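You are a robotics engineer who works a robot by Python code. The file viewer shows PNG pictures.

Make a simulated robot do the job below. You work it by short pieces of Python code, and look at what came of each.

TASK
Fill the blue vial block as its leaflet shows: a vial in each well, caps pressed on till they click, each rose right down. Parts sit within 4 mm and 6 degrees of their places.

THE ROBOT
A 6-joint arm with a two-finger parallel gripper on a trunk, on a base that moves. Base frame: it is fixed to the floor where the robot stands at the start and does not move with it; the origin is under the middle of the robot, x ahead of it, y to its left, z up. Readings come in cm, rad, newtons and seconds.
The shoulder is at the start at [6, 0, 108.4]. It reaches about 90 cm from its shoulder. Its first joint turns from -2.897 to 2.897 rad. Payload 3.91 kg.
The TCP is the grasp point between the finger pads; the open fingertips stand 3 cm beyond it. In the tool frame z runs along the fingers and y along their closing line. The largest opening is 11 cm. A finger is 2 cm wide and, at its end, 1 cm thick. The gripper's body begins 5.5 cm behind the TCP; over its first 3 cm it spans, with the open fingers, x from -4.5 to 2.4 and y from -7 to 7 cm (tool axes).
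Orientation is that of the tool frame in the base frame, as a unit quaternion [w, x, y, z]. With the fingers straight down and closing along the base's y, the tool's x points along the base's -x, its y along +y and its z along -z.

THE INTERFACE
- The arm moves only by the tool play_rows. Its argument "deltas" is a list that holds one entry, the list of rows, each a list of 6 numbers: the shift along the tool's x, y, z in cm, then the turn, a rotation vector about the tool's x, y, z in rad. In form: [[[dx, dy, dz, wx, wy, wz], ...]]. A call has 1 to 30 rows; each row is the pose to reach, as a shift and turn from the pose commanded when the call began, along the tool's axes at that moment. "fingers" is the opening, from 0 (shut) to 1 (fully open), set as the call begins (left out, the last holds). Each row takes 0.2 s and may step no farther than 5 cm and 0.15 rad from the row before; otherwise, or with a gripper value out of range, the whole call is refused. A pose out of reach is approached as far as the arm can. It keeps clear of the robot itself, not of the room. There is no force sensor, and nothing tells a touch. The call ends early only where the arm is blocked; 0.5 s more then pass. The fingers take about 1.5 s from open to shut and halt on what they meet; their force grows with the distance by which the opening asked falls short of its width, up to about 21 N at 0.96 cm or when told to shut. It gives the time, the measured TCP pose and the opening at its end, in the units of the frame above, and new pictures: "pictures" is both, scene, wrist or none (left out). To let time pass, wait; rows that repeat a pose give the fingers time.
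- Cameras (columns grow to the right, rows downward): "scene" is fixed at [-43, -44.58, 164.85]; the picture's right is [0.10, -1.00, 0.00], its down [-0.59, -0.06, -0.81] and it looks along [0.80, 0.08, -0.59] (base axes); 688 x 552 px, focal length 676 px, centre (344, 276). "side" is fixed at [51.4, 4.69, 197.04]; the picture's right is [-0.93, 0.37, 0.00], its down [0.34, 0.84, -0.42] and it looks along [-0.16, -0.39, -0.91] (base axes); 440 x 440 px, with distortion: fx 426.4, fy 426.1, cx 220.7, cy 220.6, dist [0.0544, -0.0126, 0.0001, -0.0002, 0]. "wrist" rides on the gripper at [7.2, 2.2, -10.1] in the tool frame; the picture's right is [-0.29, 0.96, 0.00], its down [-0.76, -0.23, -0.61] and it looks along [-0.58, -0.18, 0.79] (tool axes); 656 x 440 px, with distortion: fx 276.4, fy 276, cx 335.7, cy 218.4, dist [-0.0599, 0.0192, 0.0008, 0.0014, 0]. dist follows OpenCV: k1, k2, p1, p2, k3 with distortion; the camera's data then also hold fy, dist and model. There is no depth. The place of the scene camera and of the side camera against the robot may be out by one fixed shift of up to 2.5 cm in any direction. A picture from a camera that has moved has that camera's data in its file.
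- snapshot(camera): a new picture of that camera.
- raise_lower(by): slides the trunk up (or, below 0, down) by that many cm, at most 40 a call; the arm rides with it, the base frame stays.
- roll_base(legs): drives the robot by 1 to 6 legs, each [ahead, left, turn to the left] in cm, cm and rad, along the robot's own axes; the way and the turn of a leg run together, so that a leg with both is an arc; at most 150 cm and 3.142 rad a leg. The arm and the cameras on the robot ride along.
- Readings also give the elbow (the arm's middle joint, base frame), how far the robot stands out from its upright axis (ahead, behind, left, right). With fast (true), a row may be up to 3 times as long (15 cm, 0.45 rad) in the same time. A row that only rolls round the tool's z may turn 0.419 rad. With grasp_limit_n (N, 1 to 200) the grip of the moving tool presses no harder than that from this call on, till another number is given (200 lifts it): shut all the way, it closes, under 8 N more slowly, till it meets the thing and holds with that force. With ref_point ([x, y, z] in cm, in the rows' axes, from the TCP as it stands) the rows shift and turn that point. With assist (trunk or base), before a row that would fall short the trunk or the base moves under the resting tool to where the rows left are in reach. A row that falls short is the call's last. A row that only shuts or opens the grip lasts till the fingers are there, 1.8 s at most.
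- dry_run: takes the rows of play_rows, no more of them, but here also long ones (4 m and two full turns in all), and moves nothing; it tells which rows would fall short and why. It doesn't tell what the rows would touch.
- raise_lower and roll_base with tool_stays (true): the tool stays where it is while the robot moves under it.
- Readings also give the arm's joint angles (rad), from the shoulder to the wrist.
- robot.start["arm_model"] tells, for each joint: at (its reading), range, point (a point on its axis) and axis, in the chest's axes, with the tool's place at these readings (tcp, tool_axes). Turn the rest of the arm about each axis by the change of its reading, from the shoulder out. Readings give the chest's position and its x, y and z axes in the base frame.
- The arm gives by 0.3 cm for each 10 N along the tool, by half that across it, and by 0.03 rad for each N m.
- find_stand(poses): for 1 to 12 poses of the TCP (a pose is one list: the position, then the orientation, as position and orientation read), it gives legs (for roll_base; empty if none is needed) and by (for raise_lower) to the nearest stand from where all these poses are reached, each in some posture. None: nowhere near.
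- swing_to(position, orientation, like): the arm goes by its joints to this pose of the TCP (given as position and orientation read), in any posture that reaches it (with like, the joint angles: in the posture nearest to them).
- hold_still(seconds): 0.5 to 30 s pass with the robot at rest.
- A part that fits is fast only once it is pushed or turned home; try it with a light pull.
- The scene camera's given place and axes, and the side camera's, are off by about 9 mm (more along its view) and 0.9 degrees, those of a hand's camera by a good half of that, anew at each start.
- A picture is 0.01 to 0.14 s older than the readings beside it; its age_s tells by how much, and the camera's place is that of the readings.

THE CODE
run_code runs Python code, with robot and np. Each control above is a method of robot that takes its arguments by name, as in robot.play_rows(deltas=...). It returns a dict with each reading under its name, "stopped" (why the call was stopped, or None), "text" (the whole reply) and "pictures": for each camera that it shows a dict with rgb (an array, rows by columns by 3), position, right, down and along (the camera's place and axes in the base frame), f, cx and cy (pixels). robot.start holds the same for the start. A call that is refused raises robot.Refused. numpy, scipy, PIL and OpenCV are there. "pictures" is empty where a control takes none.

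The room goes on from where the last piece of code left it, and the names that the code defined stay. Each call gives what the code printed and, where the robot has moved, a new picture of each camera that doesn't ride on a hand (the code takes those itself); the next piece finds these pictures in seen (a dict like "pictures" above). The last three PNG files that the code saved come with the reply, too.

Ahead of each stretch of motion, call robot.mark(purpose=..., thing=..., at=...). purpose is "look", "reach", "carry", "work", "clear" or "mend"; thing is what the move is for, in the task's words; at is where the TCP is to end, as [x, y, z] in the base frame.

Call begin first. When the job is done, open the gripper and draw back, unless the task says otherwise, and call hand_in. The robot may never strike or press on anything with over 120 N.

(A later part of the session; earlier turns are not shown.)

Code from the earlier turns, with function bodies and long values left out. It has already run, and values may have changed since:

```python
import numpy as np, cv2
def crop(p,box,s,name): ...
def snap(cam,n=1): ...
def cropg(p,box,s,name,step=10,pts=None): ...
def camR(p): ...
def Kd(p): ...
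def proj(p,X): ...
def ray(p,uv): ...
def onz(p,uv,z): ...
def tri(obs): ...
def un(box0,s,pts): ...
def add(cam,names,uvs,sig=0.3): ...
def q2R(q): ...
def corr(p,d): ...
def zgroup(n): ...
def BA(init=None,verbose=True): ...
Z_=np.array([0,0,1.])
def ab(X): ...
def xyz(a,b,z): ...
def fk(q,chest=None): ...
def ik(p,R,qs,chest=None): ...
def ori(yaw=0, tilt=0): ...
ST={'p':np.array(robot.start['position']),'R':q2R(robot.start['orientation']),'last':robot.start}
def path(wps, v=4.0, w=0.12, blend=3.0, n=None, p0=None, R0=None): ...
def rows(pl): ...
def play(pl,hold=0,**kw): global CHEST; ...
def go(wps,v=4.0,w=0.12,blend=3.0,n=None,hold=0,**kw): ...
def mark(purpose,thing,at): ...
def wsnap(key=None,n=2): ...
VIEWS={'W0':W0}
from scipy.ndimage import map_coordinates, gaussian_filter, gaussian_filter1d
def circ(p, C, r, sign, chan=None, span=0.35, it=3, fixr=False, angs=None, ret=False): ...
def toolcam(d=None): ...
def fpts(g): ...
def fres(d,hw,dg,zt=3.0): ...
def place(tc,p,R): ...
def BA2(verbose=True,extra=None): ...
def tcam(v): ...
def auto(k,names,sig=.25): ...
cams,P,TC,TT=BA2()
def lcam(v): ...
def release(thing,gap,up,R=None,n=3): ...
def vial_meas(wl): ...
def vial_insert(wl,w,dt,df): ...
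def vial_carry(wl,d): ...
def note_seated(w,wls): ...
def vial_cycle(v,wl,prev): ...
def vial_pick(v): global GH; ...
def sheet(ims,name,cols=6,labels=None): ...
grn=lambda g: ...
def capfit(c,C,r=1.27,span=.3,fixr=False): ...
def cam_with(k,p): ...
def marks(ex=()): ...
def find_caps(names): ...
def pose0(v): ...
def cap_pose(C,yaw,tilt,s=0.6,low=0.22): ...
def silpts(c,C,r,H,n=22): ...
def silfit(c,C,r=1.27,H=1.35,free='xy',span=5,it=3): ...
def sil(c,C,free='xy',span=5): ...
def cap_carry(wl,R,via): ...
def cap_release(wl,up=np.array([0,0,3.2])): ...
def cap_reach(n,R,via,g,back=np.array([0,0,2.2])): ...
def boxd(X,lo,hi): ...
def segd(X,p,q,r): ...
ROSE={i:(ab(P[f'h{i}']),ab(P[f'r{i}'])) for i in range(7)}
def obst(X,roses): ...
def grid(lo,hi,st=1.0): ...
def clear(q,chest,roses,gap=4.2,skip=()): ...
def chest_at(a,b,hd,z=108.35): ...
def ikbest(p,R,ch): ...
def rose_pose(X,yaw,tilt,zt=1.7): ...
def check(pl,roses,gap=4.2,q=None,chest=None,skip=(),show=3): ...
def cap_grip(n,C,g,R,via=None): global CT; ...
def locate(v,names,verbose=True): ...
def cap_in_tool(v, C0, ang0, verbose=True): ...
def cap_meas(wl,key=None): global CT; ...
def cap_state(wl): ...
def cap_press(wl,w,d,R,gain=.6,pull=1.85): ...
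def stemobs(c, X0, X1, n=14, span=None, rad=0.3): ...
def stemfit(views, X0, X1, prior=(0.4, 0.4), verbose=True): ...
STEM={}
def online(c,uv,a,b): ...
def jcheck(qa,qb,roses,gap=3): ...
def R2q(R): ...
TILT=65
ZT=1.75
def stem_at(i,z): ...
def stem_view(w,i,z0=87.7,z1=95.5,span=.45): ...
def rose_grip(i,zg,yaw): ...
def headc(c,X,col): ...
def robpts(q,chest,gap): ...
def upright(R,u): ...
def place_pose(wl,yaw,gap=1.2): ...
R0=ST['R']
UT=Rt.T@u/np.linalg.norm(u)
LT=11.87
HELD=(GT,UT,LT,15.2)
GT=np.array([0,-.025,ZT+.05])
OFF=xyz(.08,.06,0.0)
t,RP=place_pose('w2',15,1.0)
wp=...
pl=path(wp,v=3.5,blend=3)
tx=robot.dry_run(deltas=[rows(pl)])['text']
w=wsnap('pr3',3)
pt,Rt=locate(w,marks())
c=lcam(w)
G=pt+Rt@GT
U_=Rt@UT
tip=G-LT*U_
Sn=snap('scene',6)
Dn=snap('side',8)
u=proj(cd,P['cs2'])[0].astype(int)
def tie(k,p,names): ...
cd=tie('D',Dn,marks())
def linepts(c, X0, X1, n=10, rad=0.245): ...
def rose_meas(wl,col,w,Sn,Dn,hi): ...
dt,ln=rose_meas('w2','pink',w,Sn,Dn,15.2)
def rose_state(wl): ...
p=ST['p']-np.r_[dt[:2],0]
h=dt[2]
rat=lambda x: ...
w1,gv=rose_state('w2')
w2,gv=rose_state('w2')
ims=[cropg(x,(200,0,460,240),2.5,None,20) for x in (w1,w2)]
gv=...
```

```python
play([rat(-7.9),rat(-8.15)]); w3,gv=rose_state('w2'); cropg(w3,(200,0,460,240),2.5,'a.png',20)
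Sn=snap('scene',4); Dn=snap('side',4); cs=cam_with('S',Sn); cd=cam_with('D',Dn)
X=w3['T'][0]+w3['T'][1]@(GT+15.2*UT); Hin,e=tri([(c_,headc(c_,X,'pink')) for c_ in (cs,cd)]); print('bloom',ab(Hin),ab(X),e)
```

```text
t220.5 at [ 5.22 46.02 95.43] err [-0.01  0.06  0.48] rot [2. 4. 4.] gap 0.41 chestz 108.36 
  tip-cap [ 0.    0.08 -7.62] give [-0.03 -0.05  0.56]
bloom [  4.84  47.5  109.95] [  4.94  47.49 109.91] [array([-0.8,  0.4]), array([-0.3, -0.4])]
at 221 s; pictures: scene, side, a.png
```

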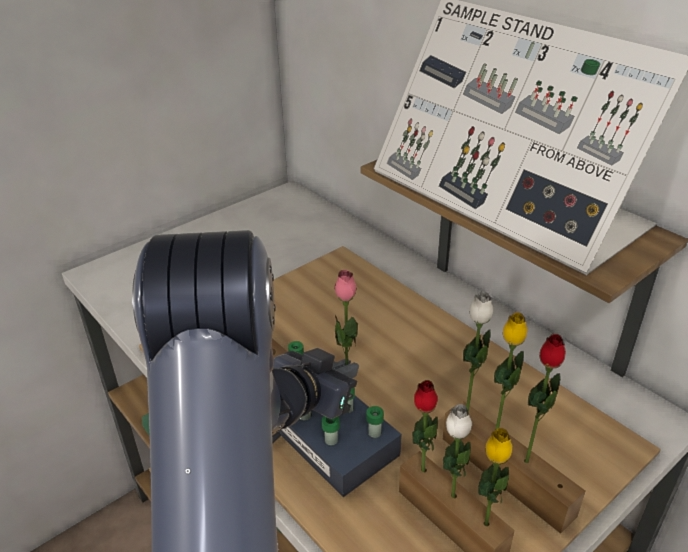

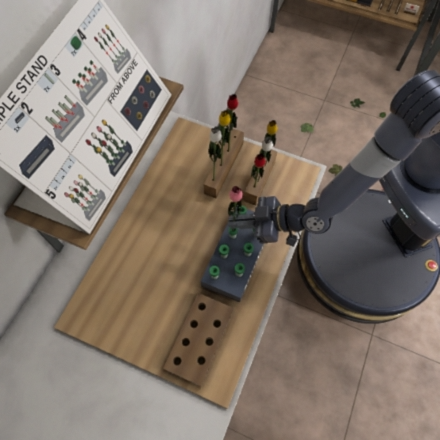

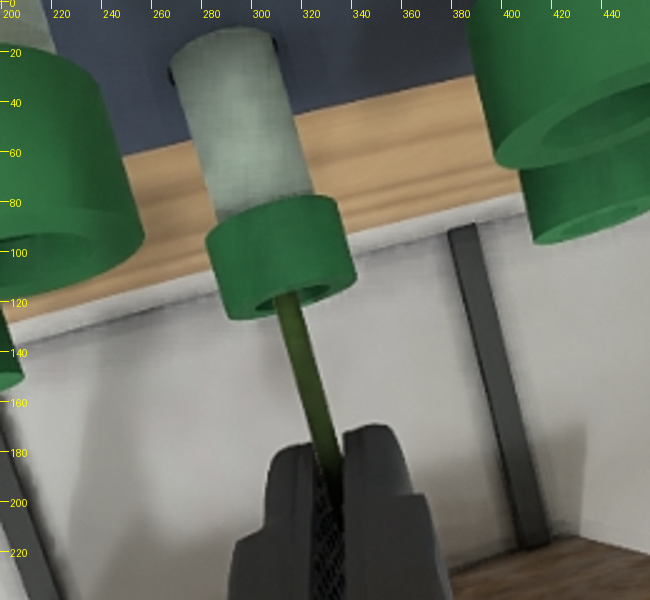

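```python
for i in ROSE: ROSE[i]=(ab(stem_at(i,87.1)),ab(P[f'r{i}']))
def head_dir(R): h=R[:,2]*[1,1,0]; return h/np.linalg.norm(h)
def rose_release(wl,name,hi,zh):
    global HELD
    HELD=None; h=head_dir(ST['R']); t=ST['p']-5*h+[0,0,1.5]; mark('clear',name,t)
    play([(ST['p']+[0,0,.15],ST['R'])]*2+path([(t,ST['R'])],n=4),fingers=2.8/11)
    ROSE[wl]=(ab(P['cs'+wl[1]]),np.r_[ab(P['cs'+wl[1]])[:2],zh])
    w=wsnap('rr'+wl[1],2); locate(w,marks()); return w
def rose_reach(i,name,zg,yaw,via):
    g,R=rose_pose(stem_at(i,zg),yaw,TILT,ZT); mark('reach',name,g)
    pl=path(via+[(g-8*head_dir(R)+[0,0,.7],R),(g-4*head_dir(R)-OFF,R)],v=3.8,blend=3)
    q,cl,e=check(pl,ROSE,2.8,show=4); assert cl>1.0 and e<.01 and q[5]<0
    tx=robot.dry_run(deltas=[rows(pl)])['text']; assert 'every row' in tx,tx
    play(pl); w=wsnap('ar%d'%i,3); locate(w,[],False)
    a,b,ob=stem_view(w,i,87.7,95 if i<4 else 90.9); cropg(w,(0,0,656,440),1.5,'b.png',40,[o[0] for o in ob]); return w,a,b,ob
w=rose_release('w2','tall pink rose',15.2,110); cropg(w,(0,0,656,440),1.5,'a.png',40)
OFF=xyz(.04,.02,0.02)
w,a2,b2,ob=rose_reach(2,'tall red rose',93.2,90,[(xyz(14,36,99),ori(22,TILT)),(xyz(37,38,99),ori(45,TILT)),(xyz(43,50,97),ori(72,TILT))])
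```

```text
t222.1 at [ 6.6  41.03 96.6 ] err [ 0.08 -0.1   0.15] rot [1. 1. 0.] gap 2.81 chestz 108.34 
no marks
 rows 18 ik err 0.00 max dq [0.24 0.1  0.   0.2  0.34 0.09 0.12] q end [ 0.95  1.17  0.    1.06 -2.02 -1.44  0.91] min|q6| 0.78
 closest [(3.9, ('fing', 'rose2'), 17), (4.8, ('fing', 'caps'), 0), (4.9, ('fing', 'rosew2'), 0), (5.1, ('fing', 'rose6'), 11)]
t227.3 at [35.48 59.18 93.97] err [-0.05  0.07  0.05] rot [-0. -3. -0.] gap 2.81 chestz 108.34 
 stem 2 23 foot [29.89 59.18 87.7 ] shift [ 0.01 -0.04  0.  ] [ 0.   -0.06  0.  ] lean [  1.74  -1.98 100.  ] r 0.215
at 227 s; pictures: scene, side, a.png, b.png
```

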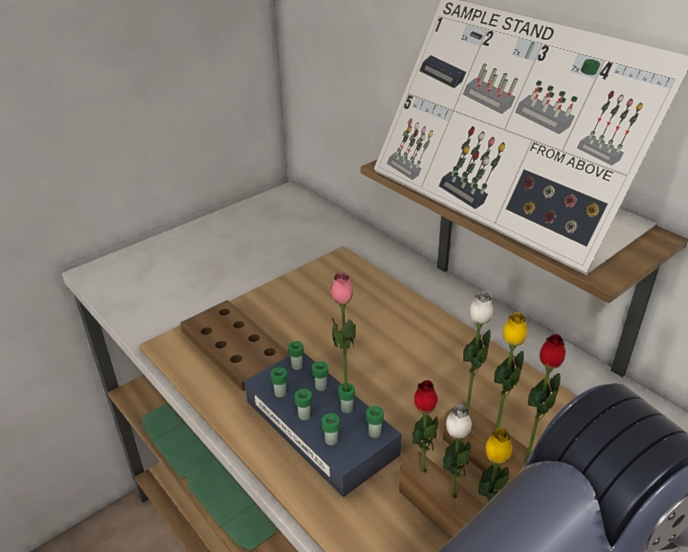

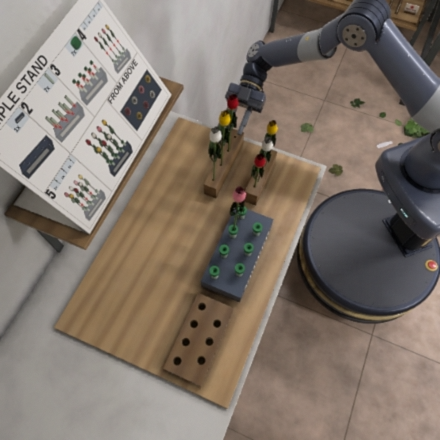

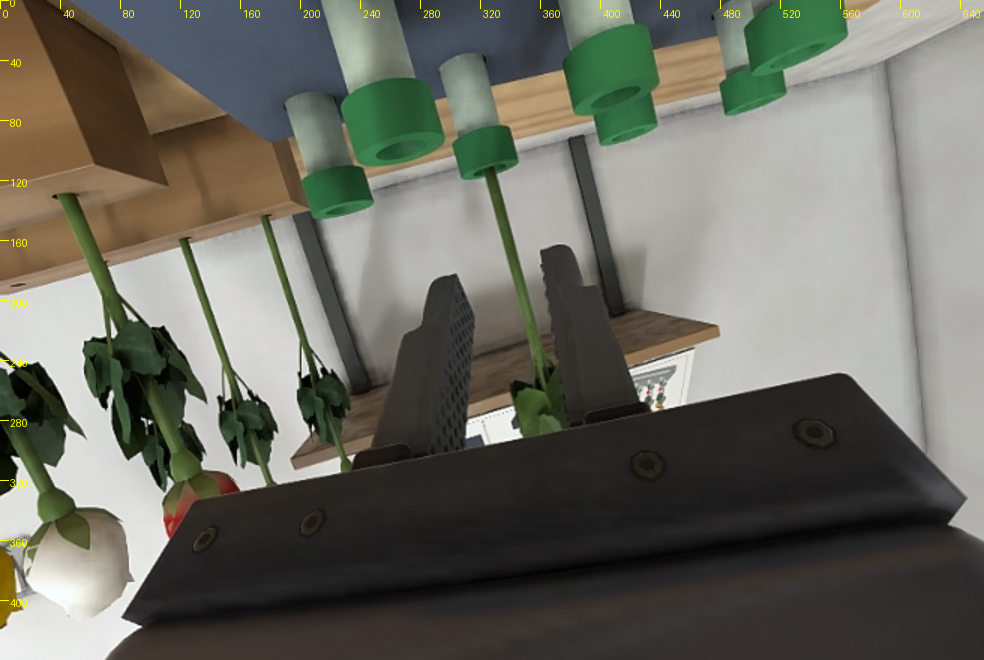

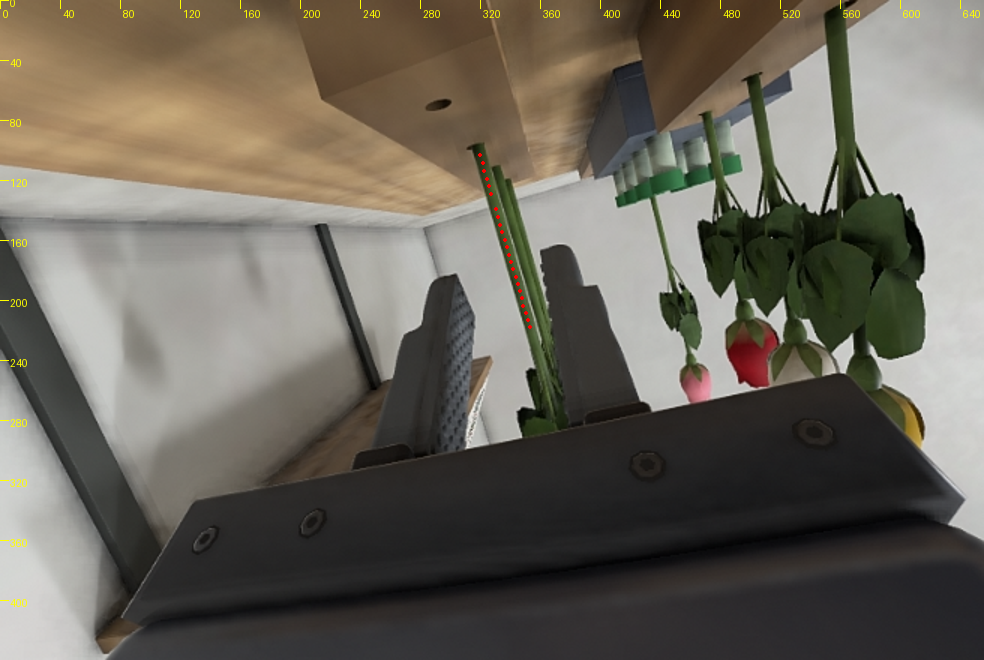

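```python
def rose_take(i,zg,yaw,a2,b2,w,lean_in,hi):
    global OFF,UT,GT,LT,HELD
    STEM[i]=(a2,b2); OFF=(OFF+w['T'][0]-w['cp'])/2
    w,off=rose_grip(i,zg,yaw); i1=cropg(w,(240,0,440,300),2.5,None,20); p1=w['T'][0]; i1.save('a.png')
    assert abs(off)<.25
    r=play([(ST['p'],ST['R'])],fingers=0,grasp_limit_n=200); assert .2<r['finger_gap']<.7
    w=wsnap('hr%d'%i,2); pt,Rt=locate(w,[],False); a,b,ob=stem_view(w,i,87.7,zg-1.7,.35); sheet([i1,cropg(w,(240,0,440,300),2.5,None,20)],'c.png')
    pt=(pt+p1)/2; h=head_dir(Rt); u=Z_+(lean_in@h)*h; u=u-(u@Rt[:,1])*Rt[:,1]; u/=np.linalg.norm(u); UT=Rt.T@u
    G=Rt.T@(stem_at(i,zg)-pt); G[1]=-.025; GT=G-UT*(G[0]/UT[0]); LT=(pt+Rt@GT)[2]-81.33
    print(' grip',GT,'below grip %.2f'%LT); HELD=(GT,UT,LT,hi); del ROSE[i]; return u
def rose_carry(wl,name,col,yaw,u,via,hi):
    global OFF,RP
    OFF=xyz(.03,0,0.02); t,RP=place_pose(wl,yaw,1.0); p=ST['p']; R0=ST['R']
    pl=path([(p+9.5*u,R0)]+via+[(t+[0,0,1.8],RP),(t,RP)],v=3.5,blend=2.6)
    q,cl,e=check(pl,ROSE,.4,skip=[('stem','holdT'),('stem','holdS'),('stem','caps'),('stem','table')],show=5); assert cl>.8 and e<.01 and q[5]<0
    tx=robot.dry_run(deltas=[rows(pl)])['text']; assert 'every row' in tx,tx
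    mark('carry',name,t-[0,0,8.65]); play(pl,hold=1)
    w=wsnap('pr'+wl[1],3); locate(w,marks(),False); cropg(w,(0,0,656,440),1.5,'b.png',40)
    return rose_meas(wl,col,w,snap('scene',6),snap('side',8),hi)
u=rose_take(2,93.2,90,a2,b2,w,xyz(.022,-.022,0),15.3)
dt,ln=rose_carry('w0','tall red rose','red',15,u,[(xyz(41,55,106),ori(80,TILT)),(xyz(42,48,106),ori(68,TILT)),(xyz(37,39,106),ori(45,TILT)),(xyz(4,37,106.5),ori(20,TILT)),(xyz(-5,41,106.5),ori(15,TILT))],15.3)
```

```text
t228.4 at [31.59 59.14 93.93] err [ 0.02 -0.06  0.03] rot [-0. -4. -1.] gap 2.81 chestz 108.34 
 stem 2 10 foot [29.9  59.16 87.7 ] shift [ 0.01 -0.02  0.  ] [-0.   -0.02  0.  ] lean [  1.64  -1.95 100.  ] r 0.242
 hole axis off the pads by -0.10
t229.2 at [31.55 59.24 93.85] err [-0.02  0.05 -0.05] rot [-2. -3.  1.] gap 0.38 chestz 108.34 
 stem 2 22 foot [29.89 59.19 87.7 ] shift [0.   0.01 0.  ] [0.02 0.08 0.  ] lean [  2.18  -0.02 100.  ] r 0.232
 grip [ 0.   -0.03  1.76] below grip 11.87
 rows 27 ik err 0.00 max dq [0.2  0.1  0.   0.19 0.38 0.11 0.24] q end [-0.31  0.89  0.    1.23  1.65 -0.72 -1.24] min|q6| 0.53
 closest [(1.4, ('bloom', 'rose1'), 0), (3.0, ('body', 'rose6'), 0), (3.3, ('stem', 'rose1'), 0), (3.4, ('body', 'rosew2'), 26), (3.8, ('fing', 'rose1'), 1)]
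t235.7 at [ -7.71  45.9  104.19] err [-0.07 -0.06  0.09] rot [4. 2. 2.] gap 0.38 chestz 108.36 
 tie S [-0.29 -0.09]
 tie D [ 0.1  -0.39]
 pts 10 9 16 head px [array([ 0.53, -1.03]), array([0.24, 1.08])] 
 model tip-cap [-0.22 -0.09  1.15] seen tip-cap [-0.18  0.    1.15] lean [  0.06  -0.69 100.  ]
at 236 s; pictures: scene, side, c.png, b.png, a.png
```

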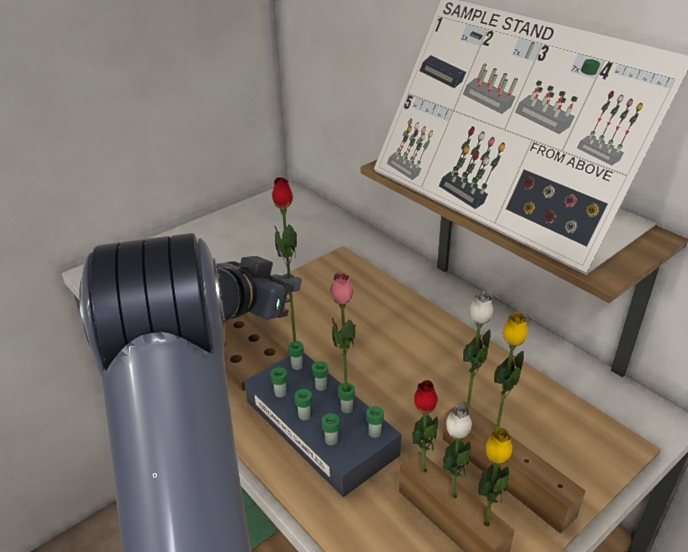

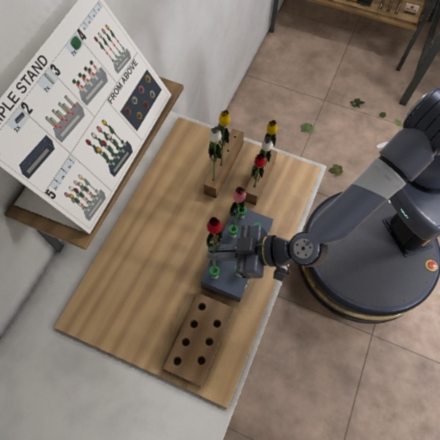

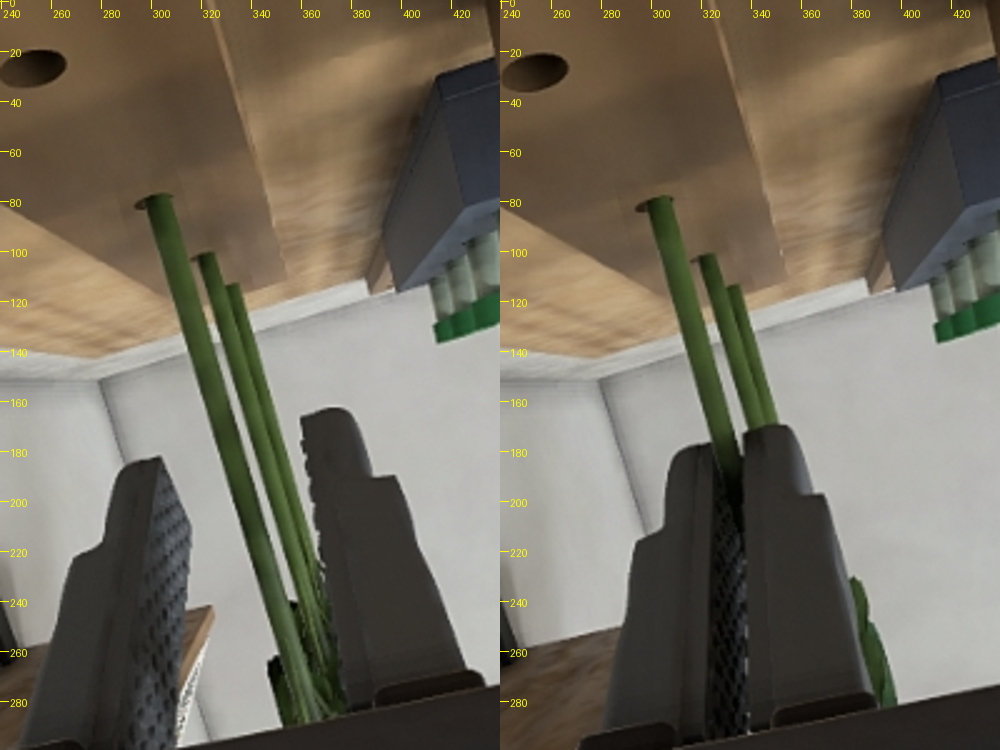

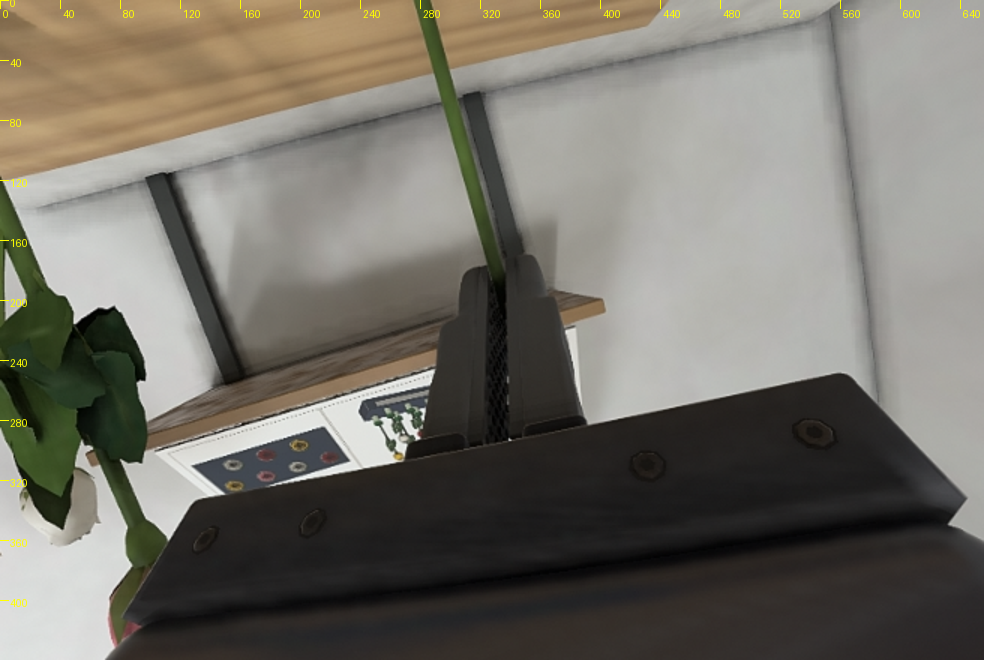

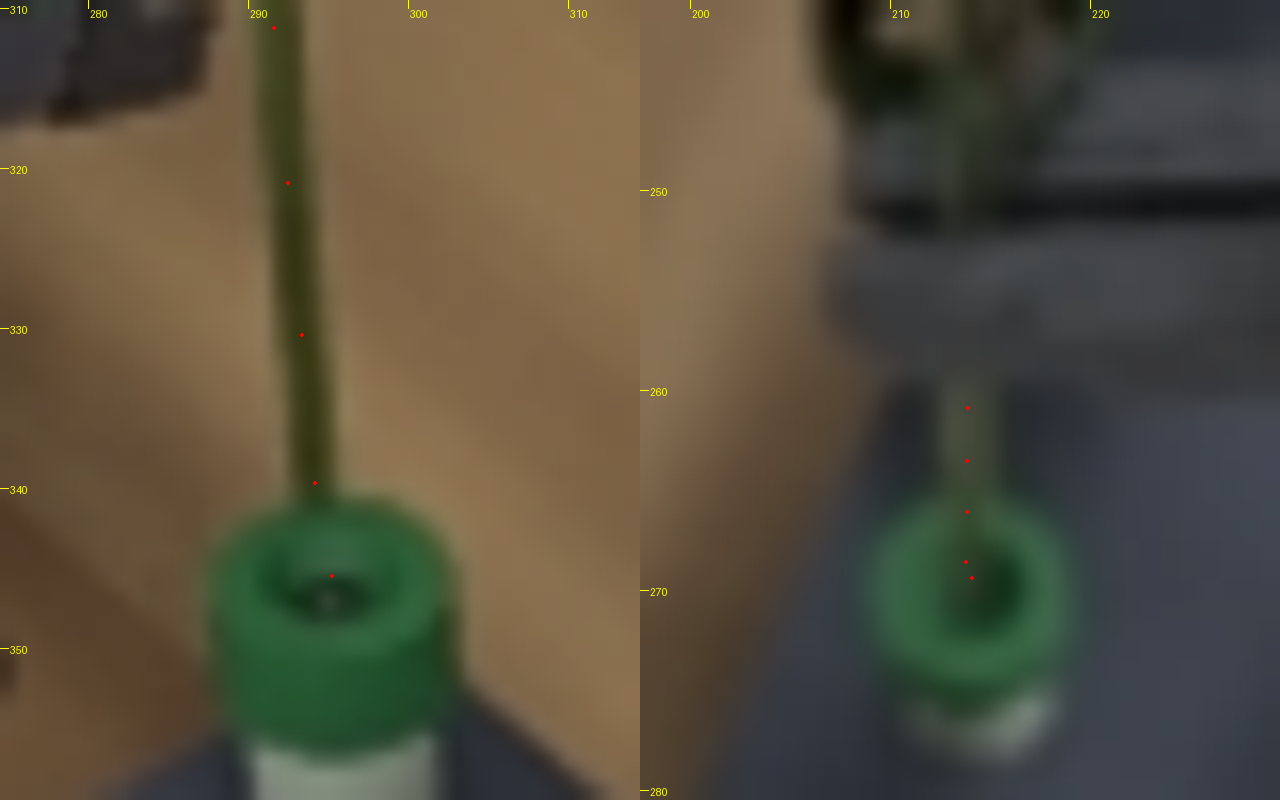

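```python
def rose_insert(wl,dt):
    assert np.linalg.norm(dt[:2])<.45
    p=ST['p']-.85*np.r_[dt[:2],0]; h=dt[2]; R=ST['R']; rat=lambda x:(p-[0,0,h-x],R)
    play([rat(.6),rat(.15),rat(-.4),rat(-1.2)]); w1,gv=rose_state(wl); assert gv<.3
    play([rat(x) for x in (-2.2,-3.7,-5.2,-6.4,-7.2,-7.7,-7.95)]); w2,gv=rose_state(wl)
    cropg(w2,(200,0,460,240),2.5,'c.png',20); return gv
gv=rose_insert('w0',dt); assert .1<gv<.55
w=rose_release('w0','tall red rose',15.2,110)
OFF=xyz(.02,.0,0.02)
w,a2,b2,ob=rose_reach(1,'tall yellow rose',93.2,90,[(xyz(2,35,99),ori(20,TILT)),(xyz(37,38,99),ori(45,TILT)),(xyz(43,51,97),ori(72,TILT)),(xyz(39,59,95.5),ori(88,TILT))])
```

```text
t236.9 at [ -7.61  46.02 101.77] err [-0.11  0.06  0.02] rot [4. 2. 2.] gap 0.38 chestz 108.36 
  tip-cap [ 0.05  0.06 -1.35] give [-0.08  0.    0.  ]
t238.9 at [-7.52 45.93 95.21] err [-0.03 -0.02  0.21] rot [4. 0. 1.] gap 0.38 chestz 108.37 
  tip-cap [ 0.04 -0.01 -7.82] give [-0.1  -0.07  0.27]
t240.4 at [-6.31 41.11 96.57] err [-0.11 -0.01  0.07] rot [6. 0. 3.] gap 2.79 chestz 108.36 
no marks
 rows 23 ik err 0.00 max dq [0.22 0.1  0.   0.2  0.29 0.09 0.13] q end [ 0.85  1.15  0.    1.1  -1.96 -1.36  0.92] min|q6| 0.78
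 closest [(2.4, ('body', 'rose6'), 22), (3.9, ('fing', 'rose1'), 22), (4.1, ('cam', 'holdT'), 22), (4.8, ('fing', 'caps'), 0)]
t245.5 at [30.11 59.35 93.91] err [ 0.14  0.22 -0.01] rot [ 1. -1.  0.] gap 2.79 chestz 108.4 
Traceback (most recent call last):
  File "code73", line 16, in rose_reach
    a,b,ob=stem_view(w,i,87.7,95 if i<4 else 90.9); cropg(w,(0,0,656,440),1.5,'b.png',40,[o[0] for o in ob]); return w,a,b,ob
           ~~~~~~~~~^^^^^^^^^^^^^^^^^^^^^^^^^^^^^^
  File "code66", line 4, in stem_view
    ob=stemobs(c,a,b,n=24,span=span,rad=.245); a2,b2,n=stemfit([(c,ob,.01)],a,b,prior=(.4,.4))
                                                       ~~~~~~~^^^^^^^^^^^^^^^^^^^^^^^^^^^^^^^^
  File "code62", line 31, in stemfit
    s=least_squares(f,np.zeros(4),loss='soft_l1',f_scale=.5); return ends(s.x)+(len(RS),)
  File "code62", line 30, in f
    return np.r_[np.concatenate(r),x[:2]/prior[0],x[2:]/prior[1]]
                 ~~~~~~~~~~~~~~^^^
ValueError: need at least one array to concatenate
at 245 s; pictures: scene, side, c.png
```

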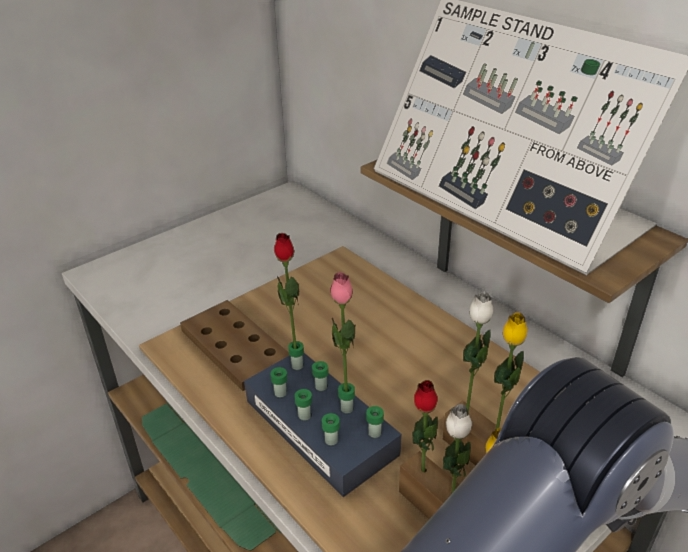

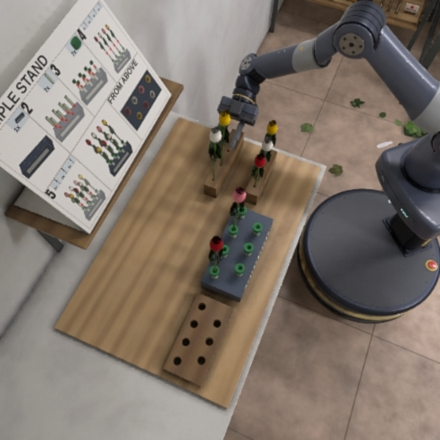

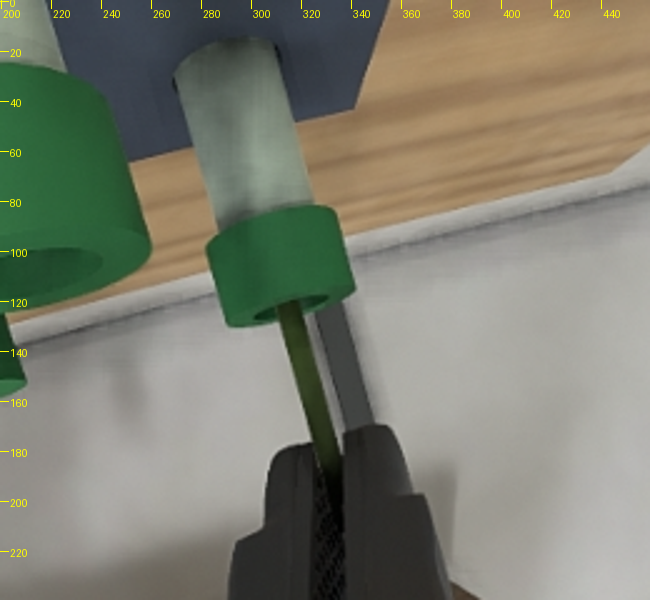

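```python
w=VIEWS['ar1']; c=lcam(w)
cropg(w,(270,60,410,280),5,'a.png',10,proj(c,[stem_at(i,z) for i in (0,1) for z in (87.15,89,91,93.2)]))
```

```text
at 245 s; pictures: a.png
```

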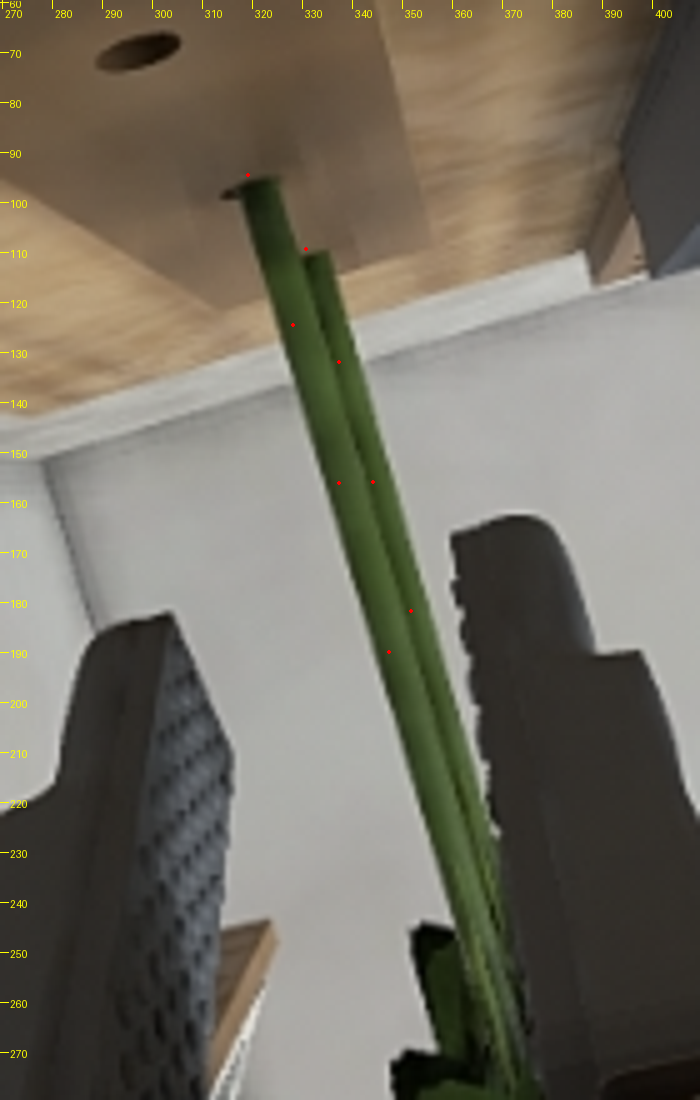

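```python
def stemobs_left(c,X0,X1,n=24,span=.4,rad=.232):
    g=c['rgb'].astype(float); ch=np.minimum(g[...,1]-g[...,0]+4,(g[...,1]-g[...,2])*.6)
    X=X0+np.linspace(0,1,n)[:,None]*(X1-X0); U=proj(c,X); T=np.gradient(U,axis=0); N=np.c_[T[:,1],-T[:,0]]; N/=np.linalg.norm(N,axis=1)[:,None]; N*=np.sign(N[:,:1]); out=[]
    nn=np.cross(X1-X0,X.mean(0)-c['position']); nn/=np.linalg.norm(nn); Wd=np.abs(((proj(c,X+nn*rad)-U)*N).sum(1))
    for u,nv,wd in zip(U,N,Wd):
        sp=wd*span/rad+1.5; t=np.arange(-wd-sp,-wd+sp,.2); Q=u+t[:,None]*nv
        I=map_coordinates(ch,[Q[:,1],Q[:,0]],order=1); G=gaussian_filter1d(I,2.5,order=1,mode='nearest'); i=G.argmax()
        if not(1<i<len(t)-2) or G[i]<.5: continue
        wv=np.clip(G-.5*G[i],0,None)*(np.abs(np.arange(len(t))-i)<9); out.append((u+nv*((wv*t).sum()/wv.sum()+wd),rad))
    return out
def stem_view(w,i,z0=87.7,z1=95.5,span=.45):
    c=lcam(w); a,b=stem_at(i,z0),stem_at(i,z1)
    ob=stemobs(c,a,b,n=24,span=span,rad=.245); mode='both'
    if len(ob)<14: ob=stemobs_left(c,a,b,span=span); mode='left'
    a2,b2,n=stemfit([(c,ob,.01)],a,b,prior=(.4,.4))
    print(' stem',i,mode,len(ob),'foot',ab(a2),'shift',ab(a2-a),ab(b2-b),'lean',ab((b2-a2)/(b2-a2)[2])*100)
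    return a2,b2,ob
a2,b2,ob=stem_view(w,1,87.7,95); assert len(ob)>15 and np.linalg.norm(a2-stem_at(1,87.7))<.3
u=rose_take(1,93.2,90,a2,b2,w,xyz(.02,-.023,0),15.3)
dt,ln=rose_carry('w3','tall yellow rose','yellow',2,u,[(xyz(38,58,106),ori(86,TILT)),(xyz(42,49,106),ori(68,TILT)),(xyz(37,39,106),ori(42,TILT)),(xyz(15,38,106.5),ori(8,TILT))],15.3)
```

```text
stem 1 left 24 foot [24.33 59.21 87.7 ] shift [ 0.01 -0.07  0.  ] [ 0.02 -0.11  0.  ] lean [  1.46  -3.11 100.  ]
t247.2 at [25.76 59.29 94.04] err [-0.15  0.11  0.13] rot [ 1. -4.  1.] gap 2.79 chestz 108.4 
 stem 1 left 23 foot [24.34 59.16 87.7 ] shift [ 0.   -0.04  0.  ] [ 0.01 -0.05  0.  ] lean [  1.5   -3.17 100.  ]
 hole axis off the pads by -0.07
t248.0 at [25.76 59.25 94.07] err [-0.15  0.07  0.16] rot [ 2. -4. -1.] gap 0.4 chestz 108.4 
 stem 1 left 23 foot [24.33 59.15 87.7 ] shift [-0.   -0.05  0.  ] [0.02 0.05 0.  ] lean [  1.96  -0.51 100.  ]
 grip [ 0.   -0.03  1.49] below grip 12.12
 rows 24 ik err 0.00 max dq [0.24 0.1  0.   0.18 0.56 0.14 0.33] q end [-0.15  0.64  0.    1.72  1.43 -0.77 -0.89] min|q6| 0.55
 closest [(1.6, ('bloom', 'rose0'), 0), (2.2, ('bloom', 'rosew2'), 22), (2.3, ('body', 'rose6'), 2), (2.4, ('body', 'rosew2'), 23), (2.5, ('fing', 'rosew2'), 23)]
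t254.1 at [ 11.07  46.18 104.2 ] err [-0.11  0.01 -0.02] rot [-1. -1.  1.] gap 0.4 chestz 108.32 
 tie S [-0.19 -0.12]
 tie D [ 0.23 -0.41]
 pts 10 0 16 head px [array([0.49, 0.37]), array([-1.16,  1.75])] 
 model tip-cap [-0.07 -0.    0.97] seen tip-cap [-0.05  0.07  0.97] lean [ -0.53   0.47 100.  ]
at 254 s; pictures: scene, side, c.png, b.png, a.png
```

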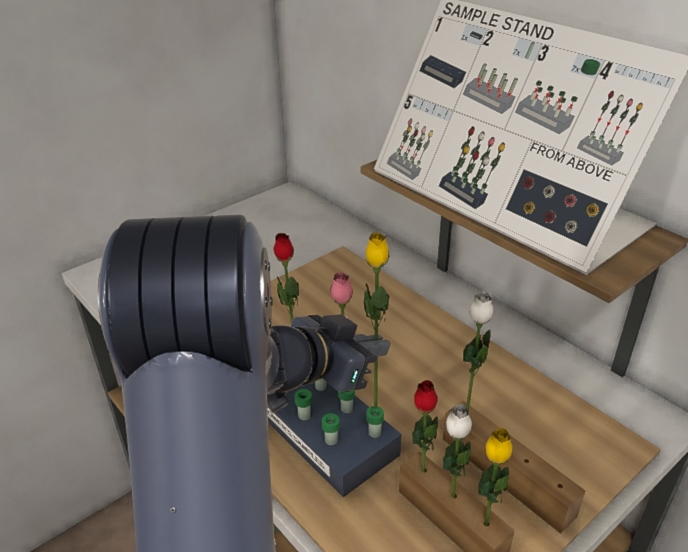

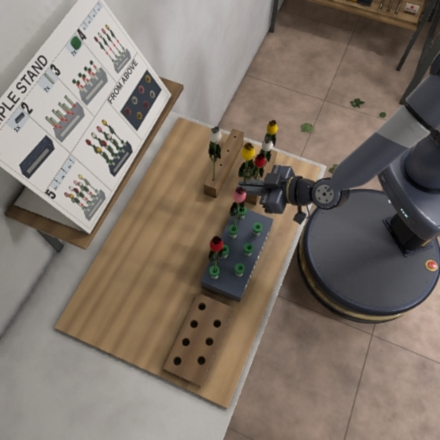

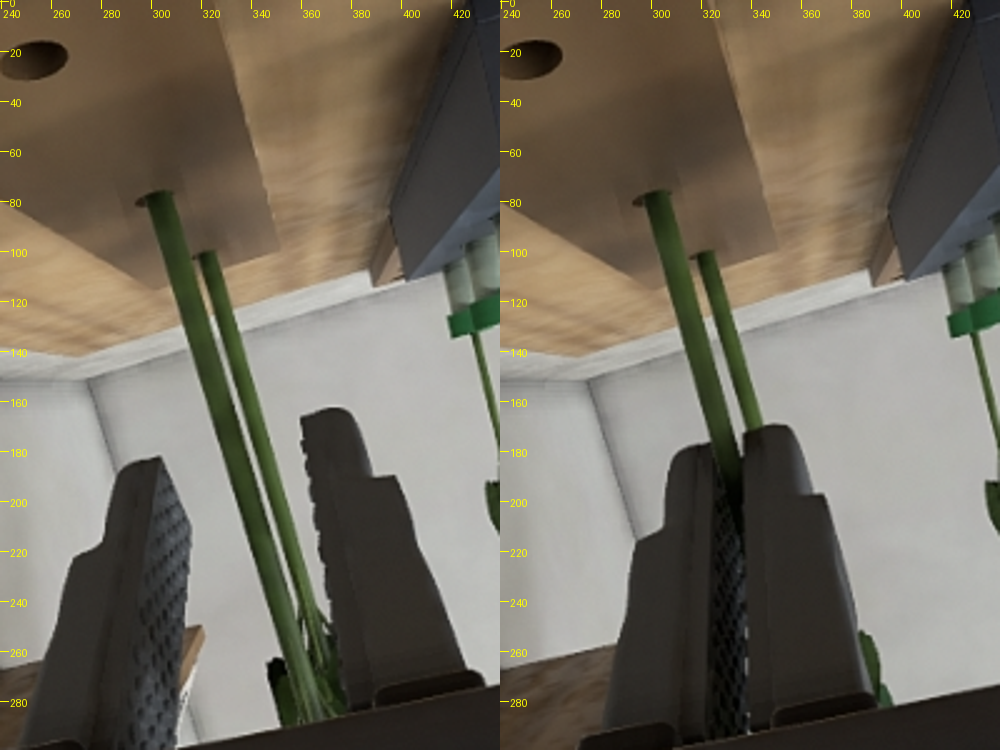

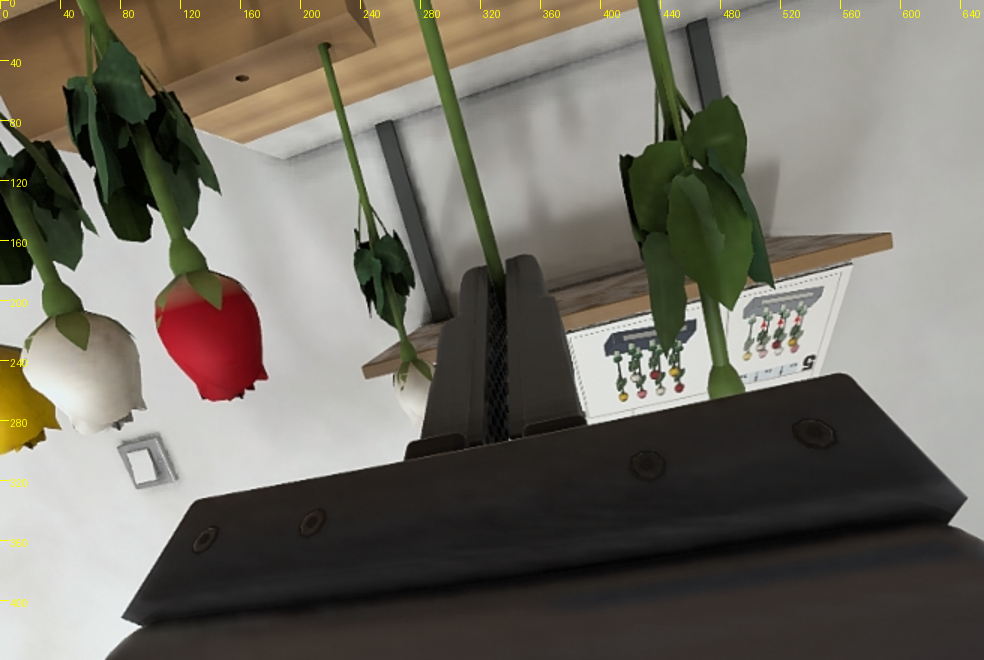

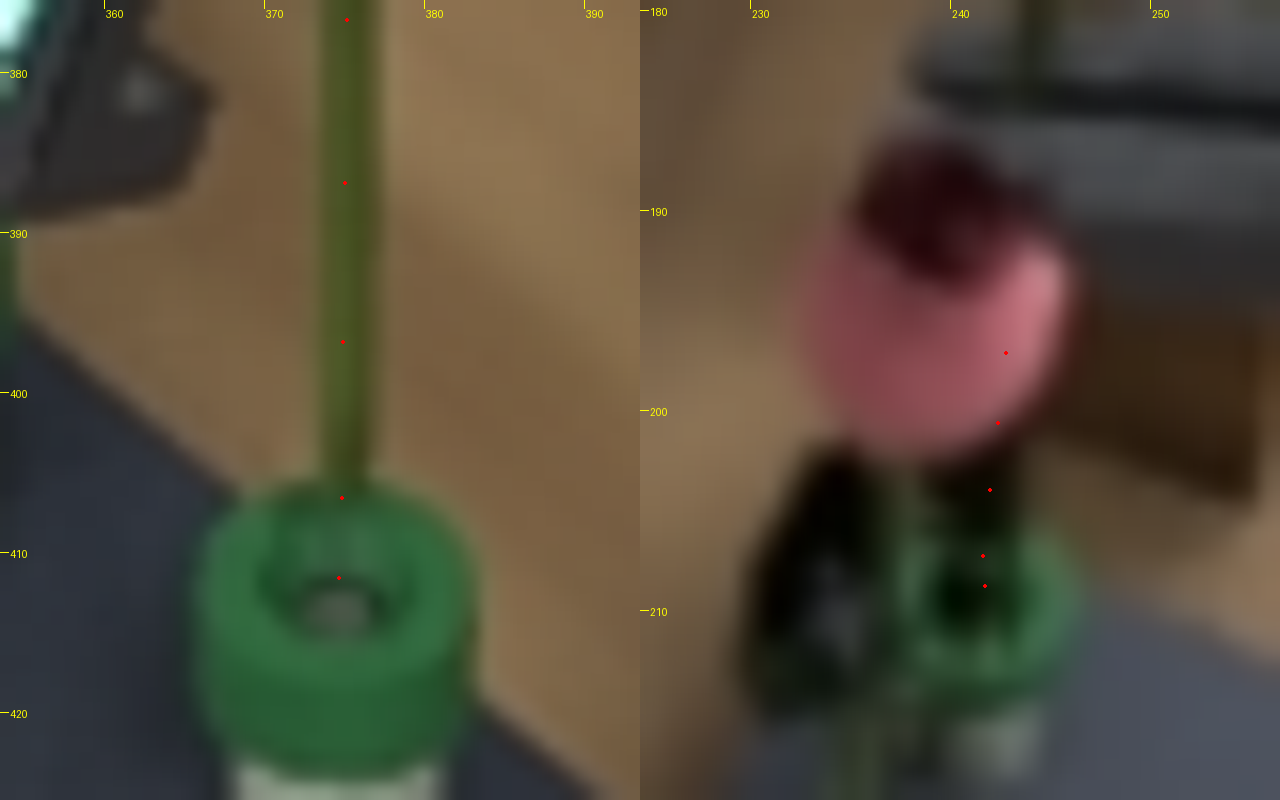

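```python
gv=rose_insert('w3',dt); assert .1<gv<.6
w=rose_release('w3','tall yellow rose',15.2,110)
OFF=xyz(-.03,.08,0.04)
w,a2,b2,ob=rose_reach(0,'tall white rose',93.6,90,[(xyz(16,36,99),ori(10,TILT)),(xyz(37,38,99),ori(45,TILT)),(xyz(43,51,97),ori(72,TILT)),(xyz(38,59.3,96),ori(90,TILT))])
```

```text
t255.3 at [ 11.09  46.12 102.02] err [-0.12  0.02 -0.04] rot [-1. -1.  1.] gap 0.4 chestz 108.32 
  tip-cap [ 0.01 -0.06 -1.17] give [-0.05  0.01  0.  ]
t256.9 at [11.26 46.13 95.32] err [0.04 0.02 0.01] rot [-5.  1.  3.] gap 0.4 chestz 108.32 
  tip-cap [ 0.05 -0.13 -7.86] give [ 0.03 -0.01  0.06]
Traceback (most recent call last):
  File "code78", line 2, in <module>
    gv=rose_insert('w3',dt); assert .1<gv<.6
                                    ^^^^^^^^
AssertionError
at 257 s; pictures: scene, side, c.png
```

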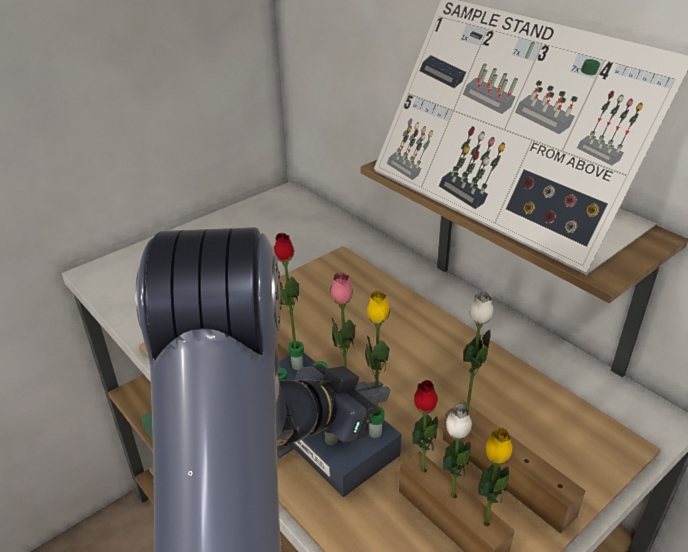

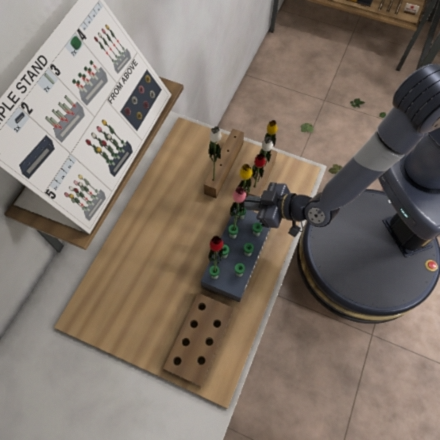

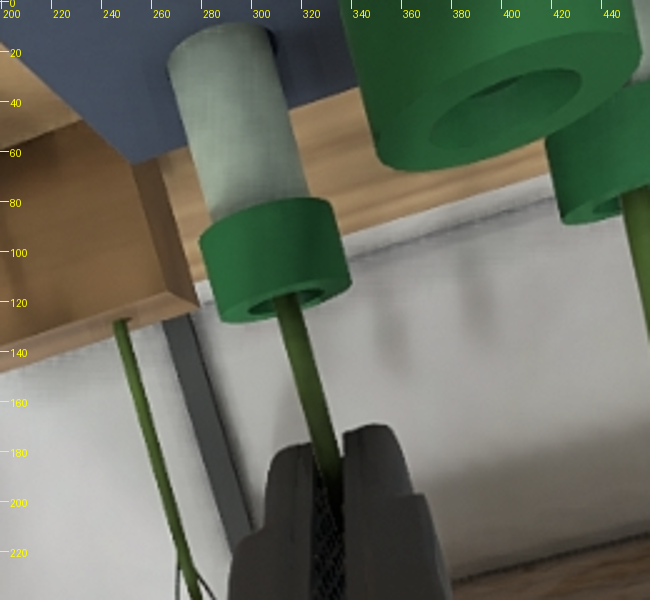

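```python
go([(ST['p']-[0,0,.3],ST['R'])],n=2); w2,gv=rose_state('w3'); assert .12<gv<.7
w=rose_release('w3','tall yellow rose',15.2,110)
OFF=xyz(-.03,.08,0.04)
w,a2,b2,ob=rose_reach(0,'tall white rose',93.6,90,[(xyz(16,36,99),ori(10,TILT)),(xyz(37,38,99),ori(45,TILT)),(xyz(43,51,97),ori(72,TILT)),(xyz(38,59.3,96),ori(90,TILT))])
```

```text
t257.6 at [11.23 46.15 95.29] err [0.01 0.04 0.28] rot [-4. -1. -0.] gap 0.4 chestz 108.34 
  tip-cap [ 0.06 -0.12 -7.87] give [ 0.01 -0.01  0.36]
t259.2 at [11.32 41.23 96.59] err [-0.07  0.12  0.08] rot [-3. -0. -1.] gap 2.81 chestz 108.32 
no marks
 rows 20 ik err 0.00 max dq [0.28 0.09 0.   0.19 0.43 0.08 0.14] q end [ 0.75  1.14  0.    1.1  -1.91 -1.29  0.96] min|q6| 0.88
 closest [(2.2, ('cam', 'holdT'), 19), (2.4, ('body', 'rose6'), 17), (3.1, ('body', 'rose5'), 19), (3.7, ('fing', 'rose0'), 19)]
t264.1 at [24.39 59.23 94.38] err [-0.05  0.13  0.08] rot [-4. -2.  0.] gap 2.81 chestz 108.31 
 stem 0 both 24 foot [18.73 59.11 87.7 ] shift [-0.02 -0.2   0.  ] [-0.02 -0.2   0.  ] lean [  1.22  -2.23 100.  ]
at 264 s; pictures: scene, side, b.png
```

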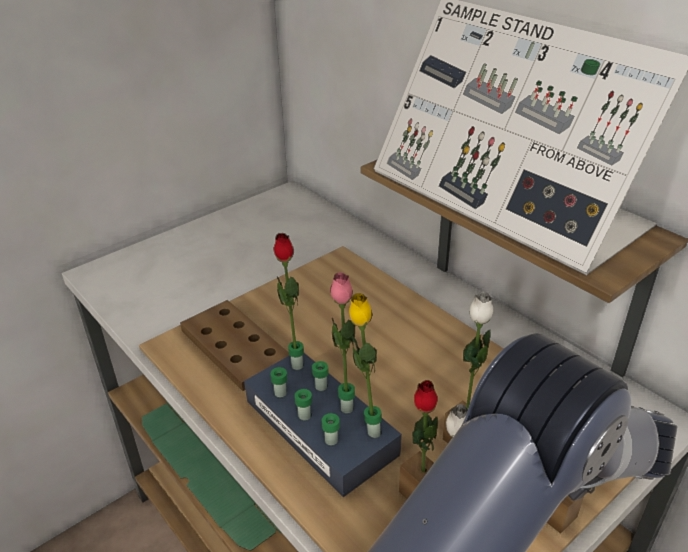

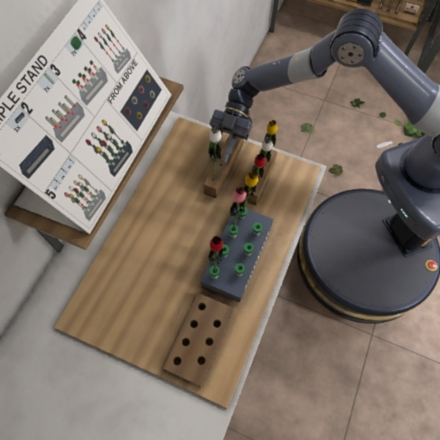

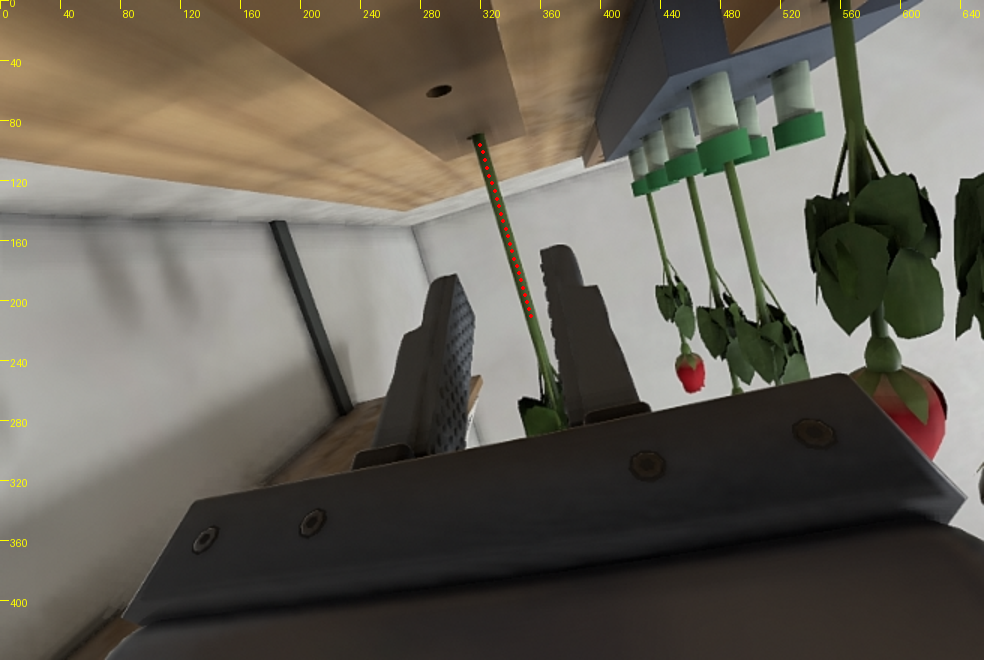

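```python
wA=w; WA=(w,a2,b2)
Sn=snap('scene',6); Dn=snap('side',8); cs=tie('S',Sn,['cs4','cs5','cs6','cs1']); cd=tie('D',Dn,['cs4','cs5','cs6','cs1'])
for wl,col,gs in [('w0','red',(284,247)),('w2','pink',(341,289)),('w3','yellow',(361,310))]:
    X=onz(cs,gs,110)[0]; X,e=tri([(c_,headc(c_,X,col)) for c_ in (cs,cd)]); o=silfit(cs,P['cs'+wl[1]],1.268,1.39,'xy',span=3)
    d=X-o[0]; print(wl,'head',ab(X),e,'cap-well',ab(o[0]-P[wl]),o[2:4],'lean deg',np.degrees(ab(d)[:2]/d[2]),np.degrees(np.linalg.norm(d[:2])/d[2]).round(1))
cropg(Sn,(250,220,410,450),5,'a.png',10); cropg(Dn,(195,160,275,290),8,'b.png',10)
cropg(w,(400,20,620,280),4,'c.png',20)
```

```text
tie S [-0.22 -0.13]
 tie D [ 0.34 -0.5 ]
w0 head [ -8.5   46.87 109.76] [array([-0.9,  0.4]), array([-0.4, -0.5])] cap-well [ 0.02 -0.05  4.34] (0.24444217614955466, 53) lean deg [-1.45 -1.77] 2.3
w2 head [  4.85  46.78 109.83] [array([-0.9,  0.5]), array([-0.4, -0.5])] cap-well [ 0.02 -0.04  4.34] (0.17594763709156233, 54) lean deg [ 0.13 -2.  ] 2.0
w3 head [  9.86  45.78 109.65] [array([-0.5,  0.3]), array([-0.2, -0.3])] cap-well [-0.23 -0.21  4.34] (0.24920982049463264, 53) lean deg [-3.26 -4.43] 5.5
at 264 s; pictures: a.png, b.png, c.png
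```

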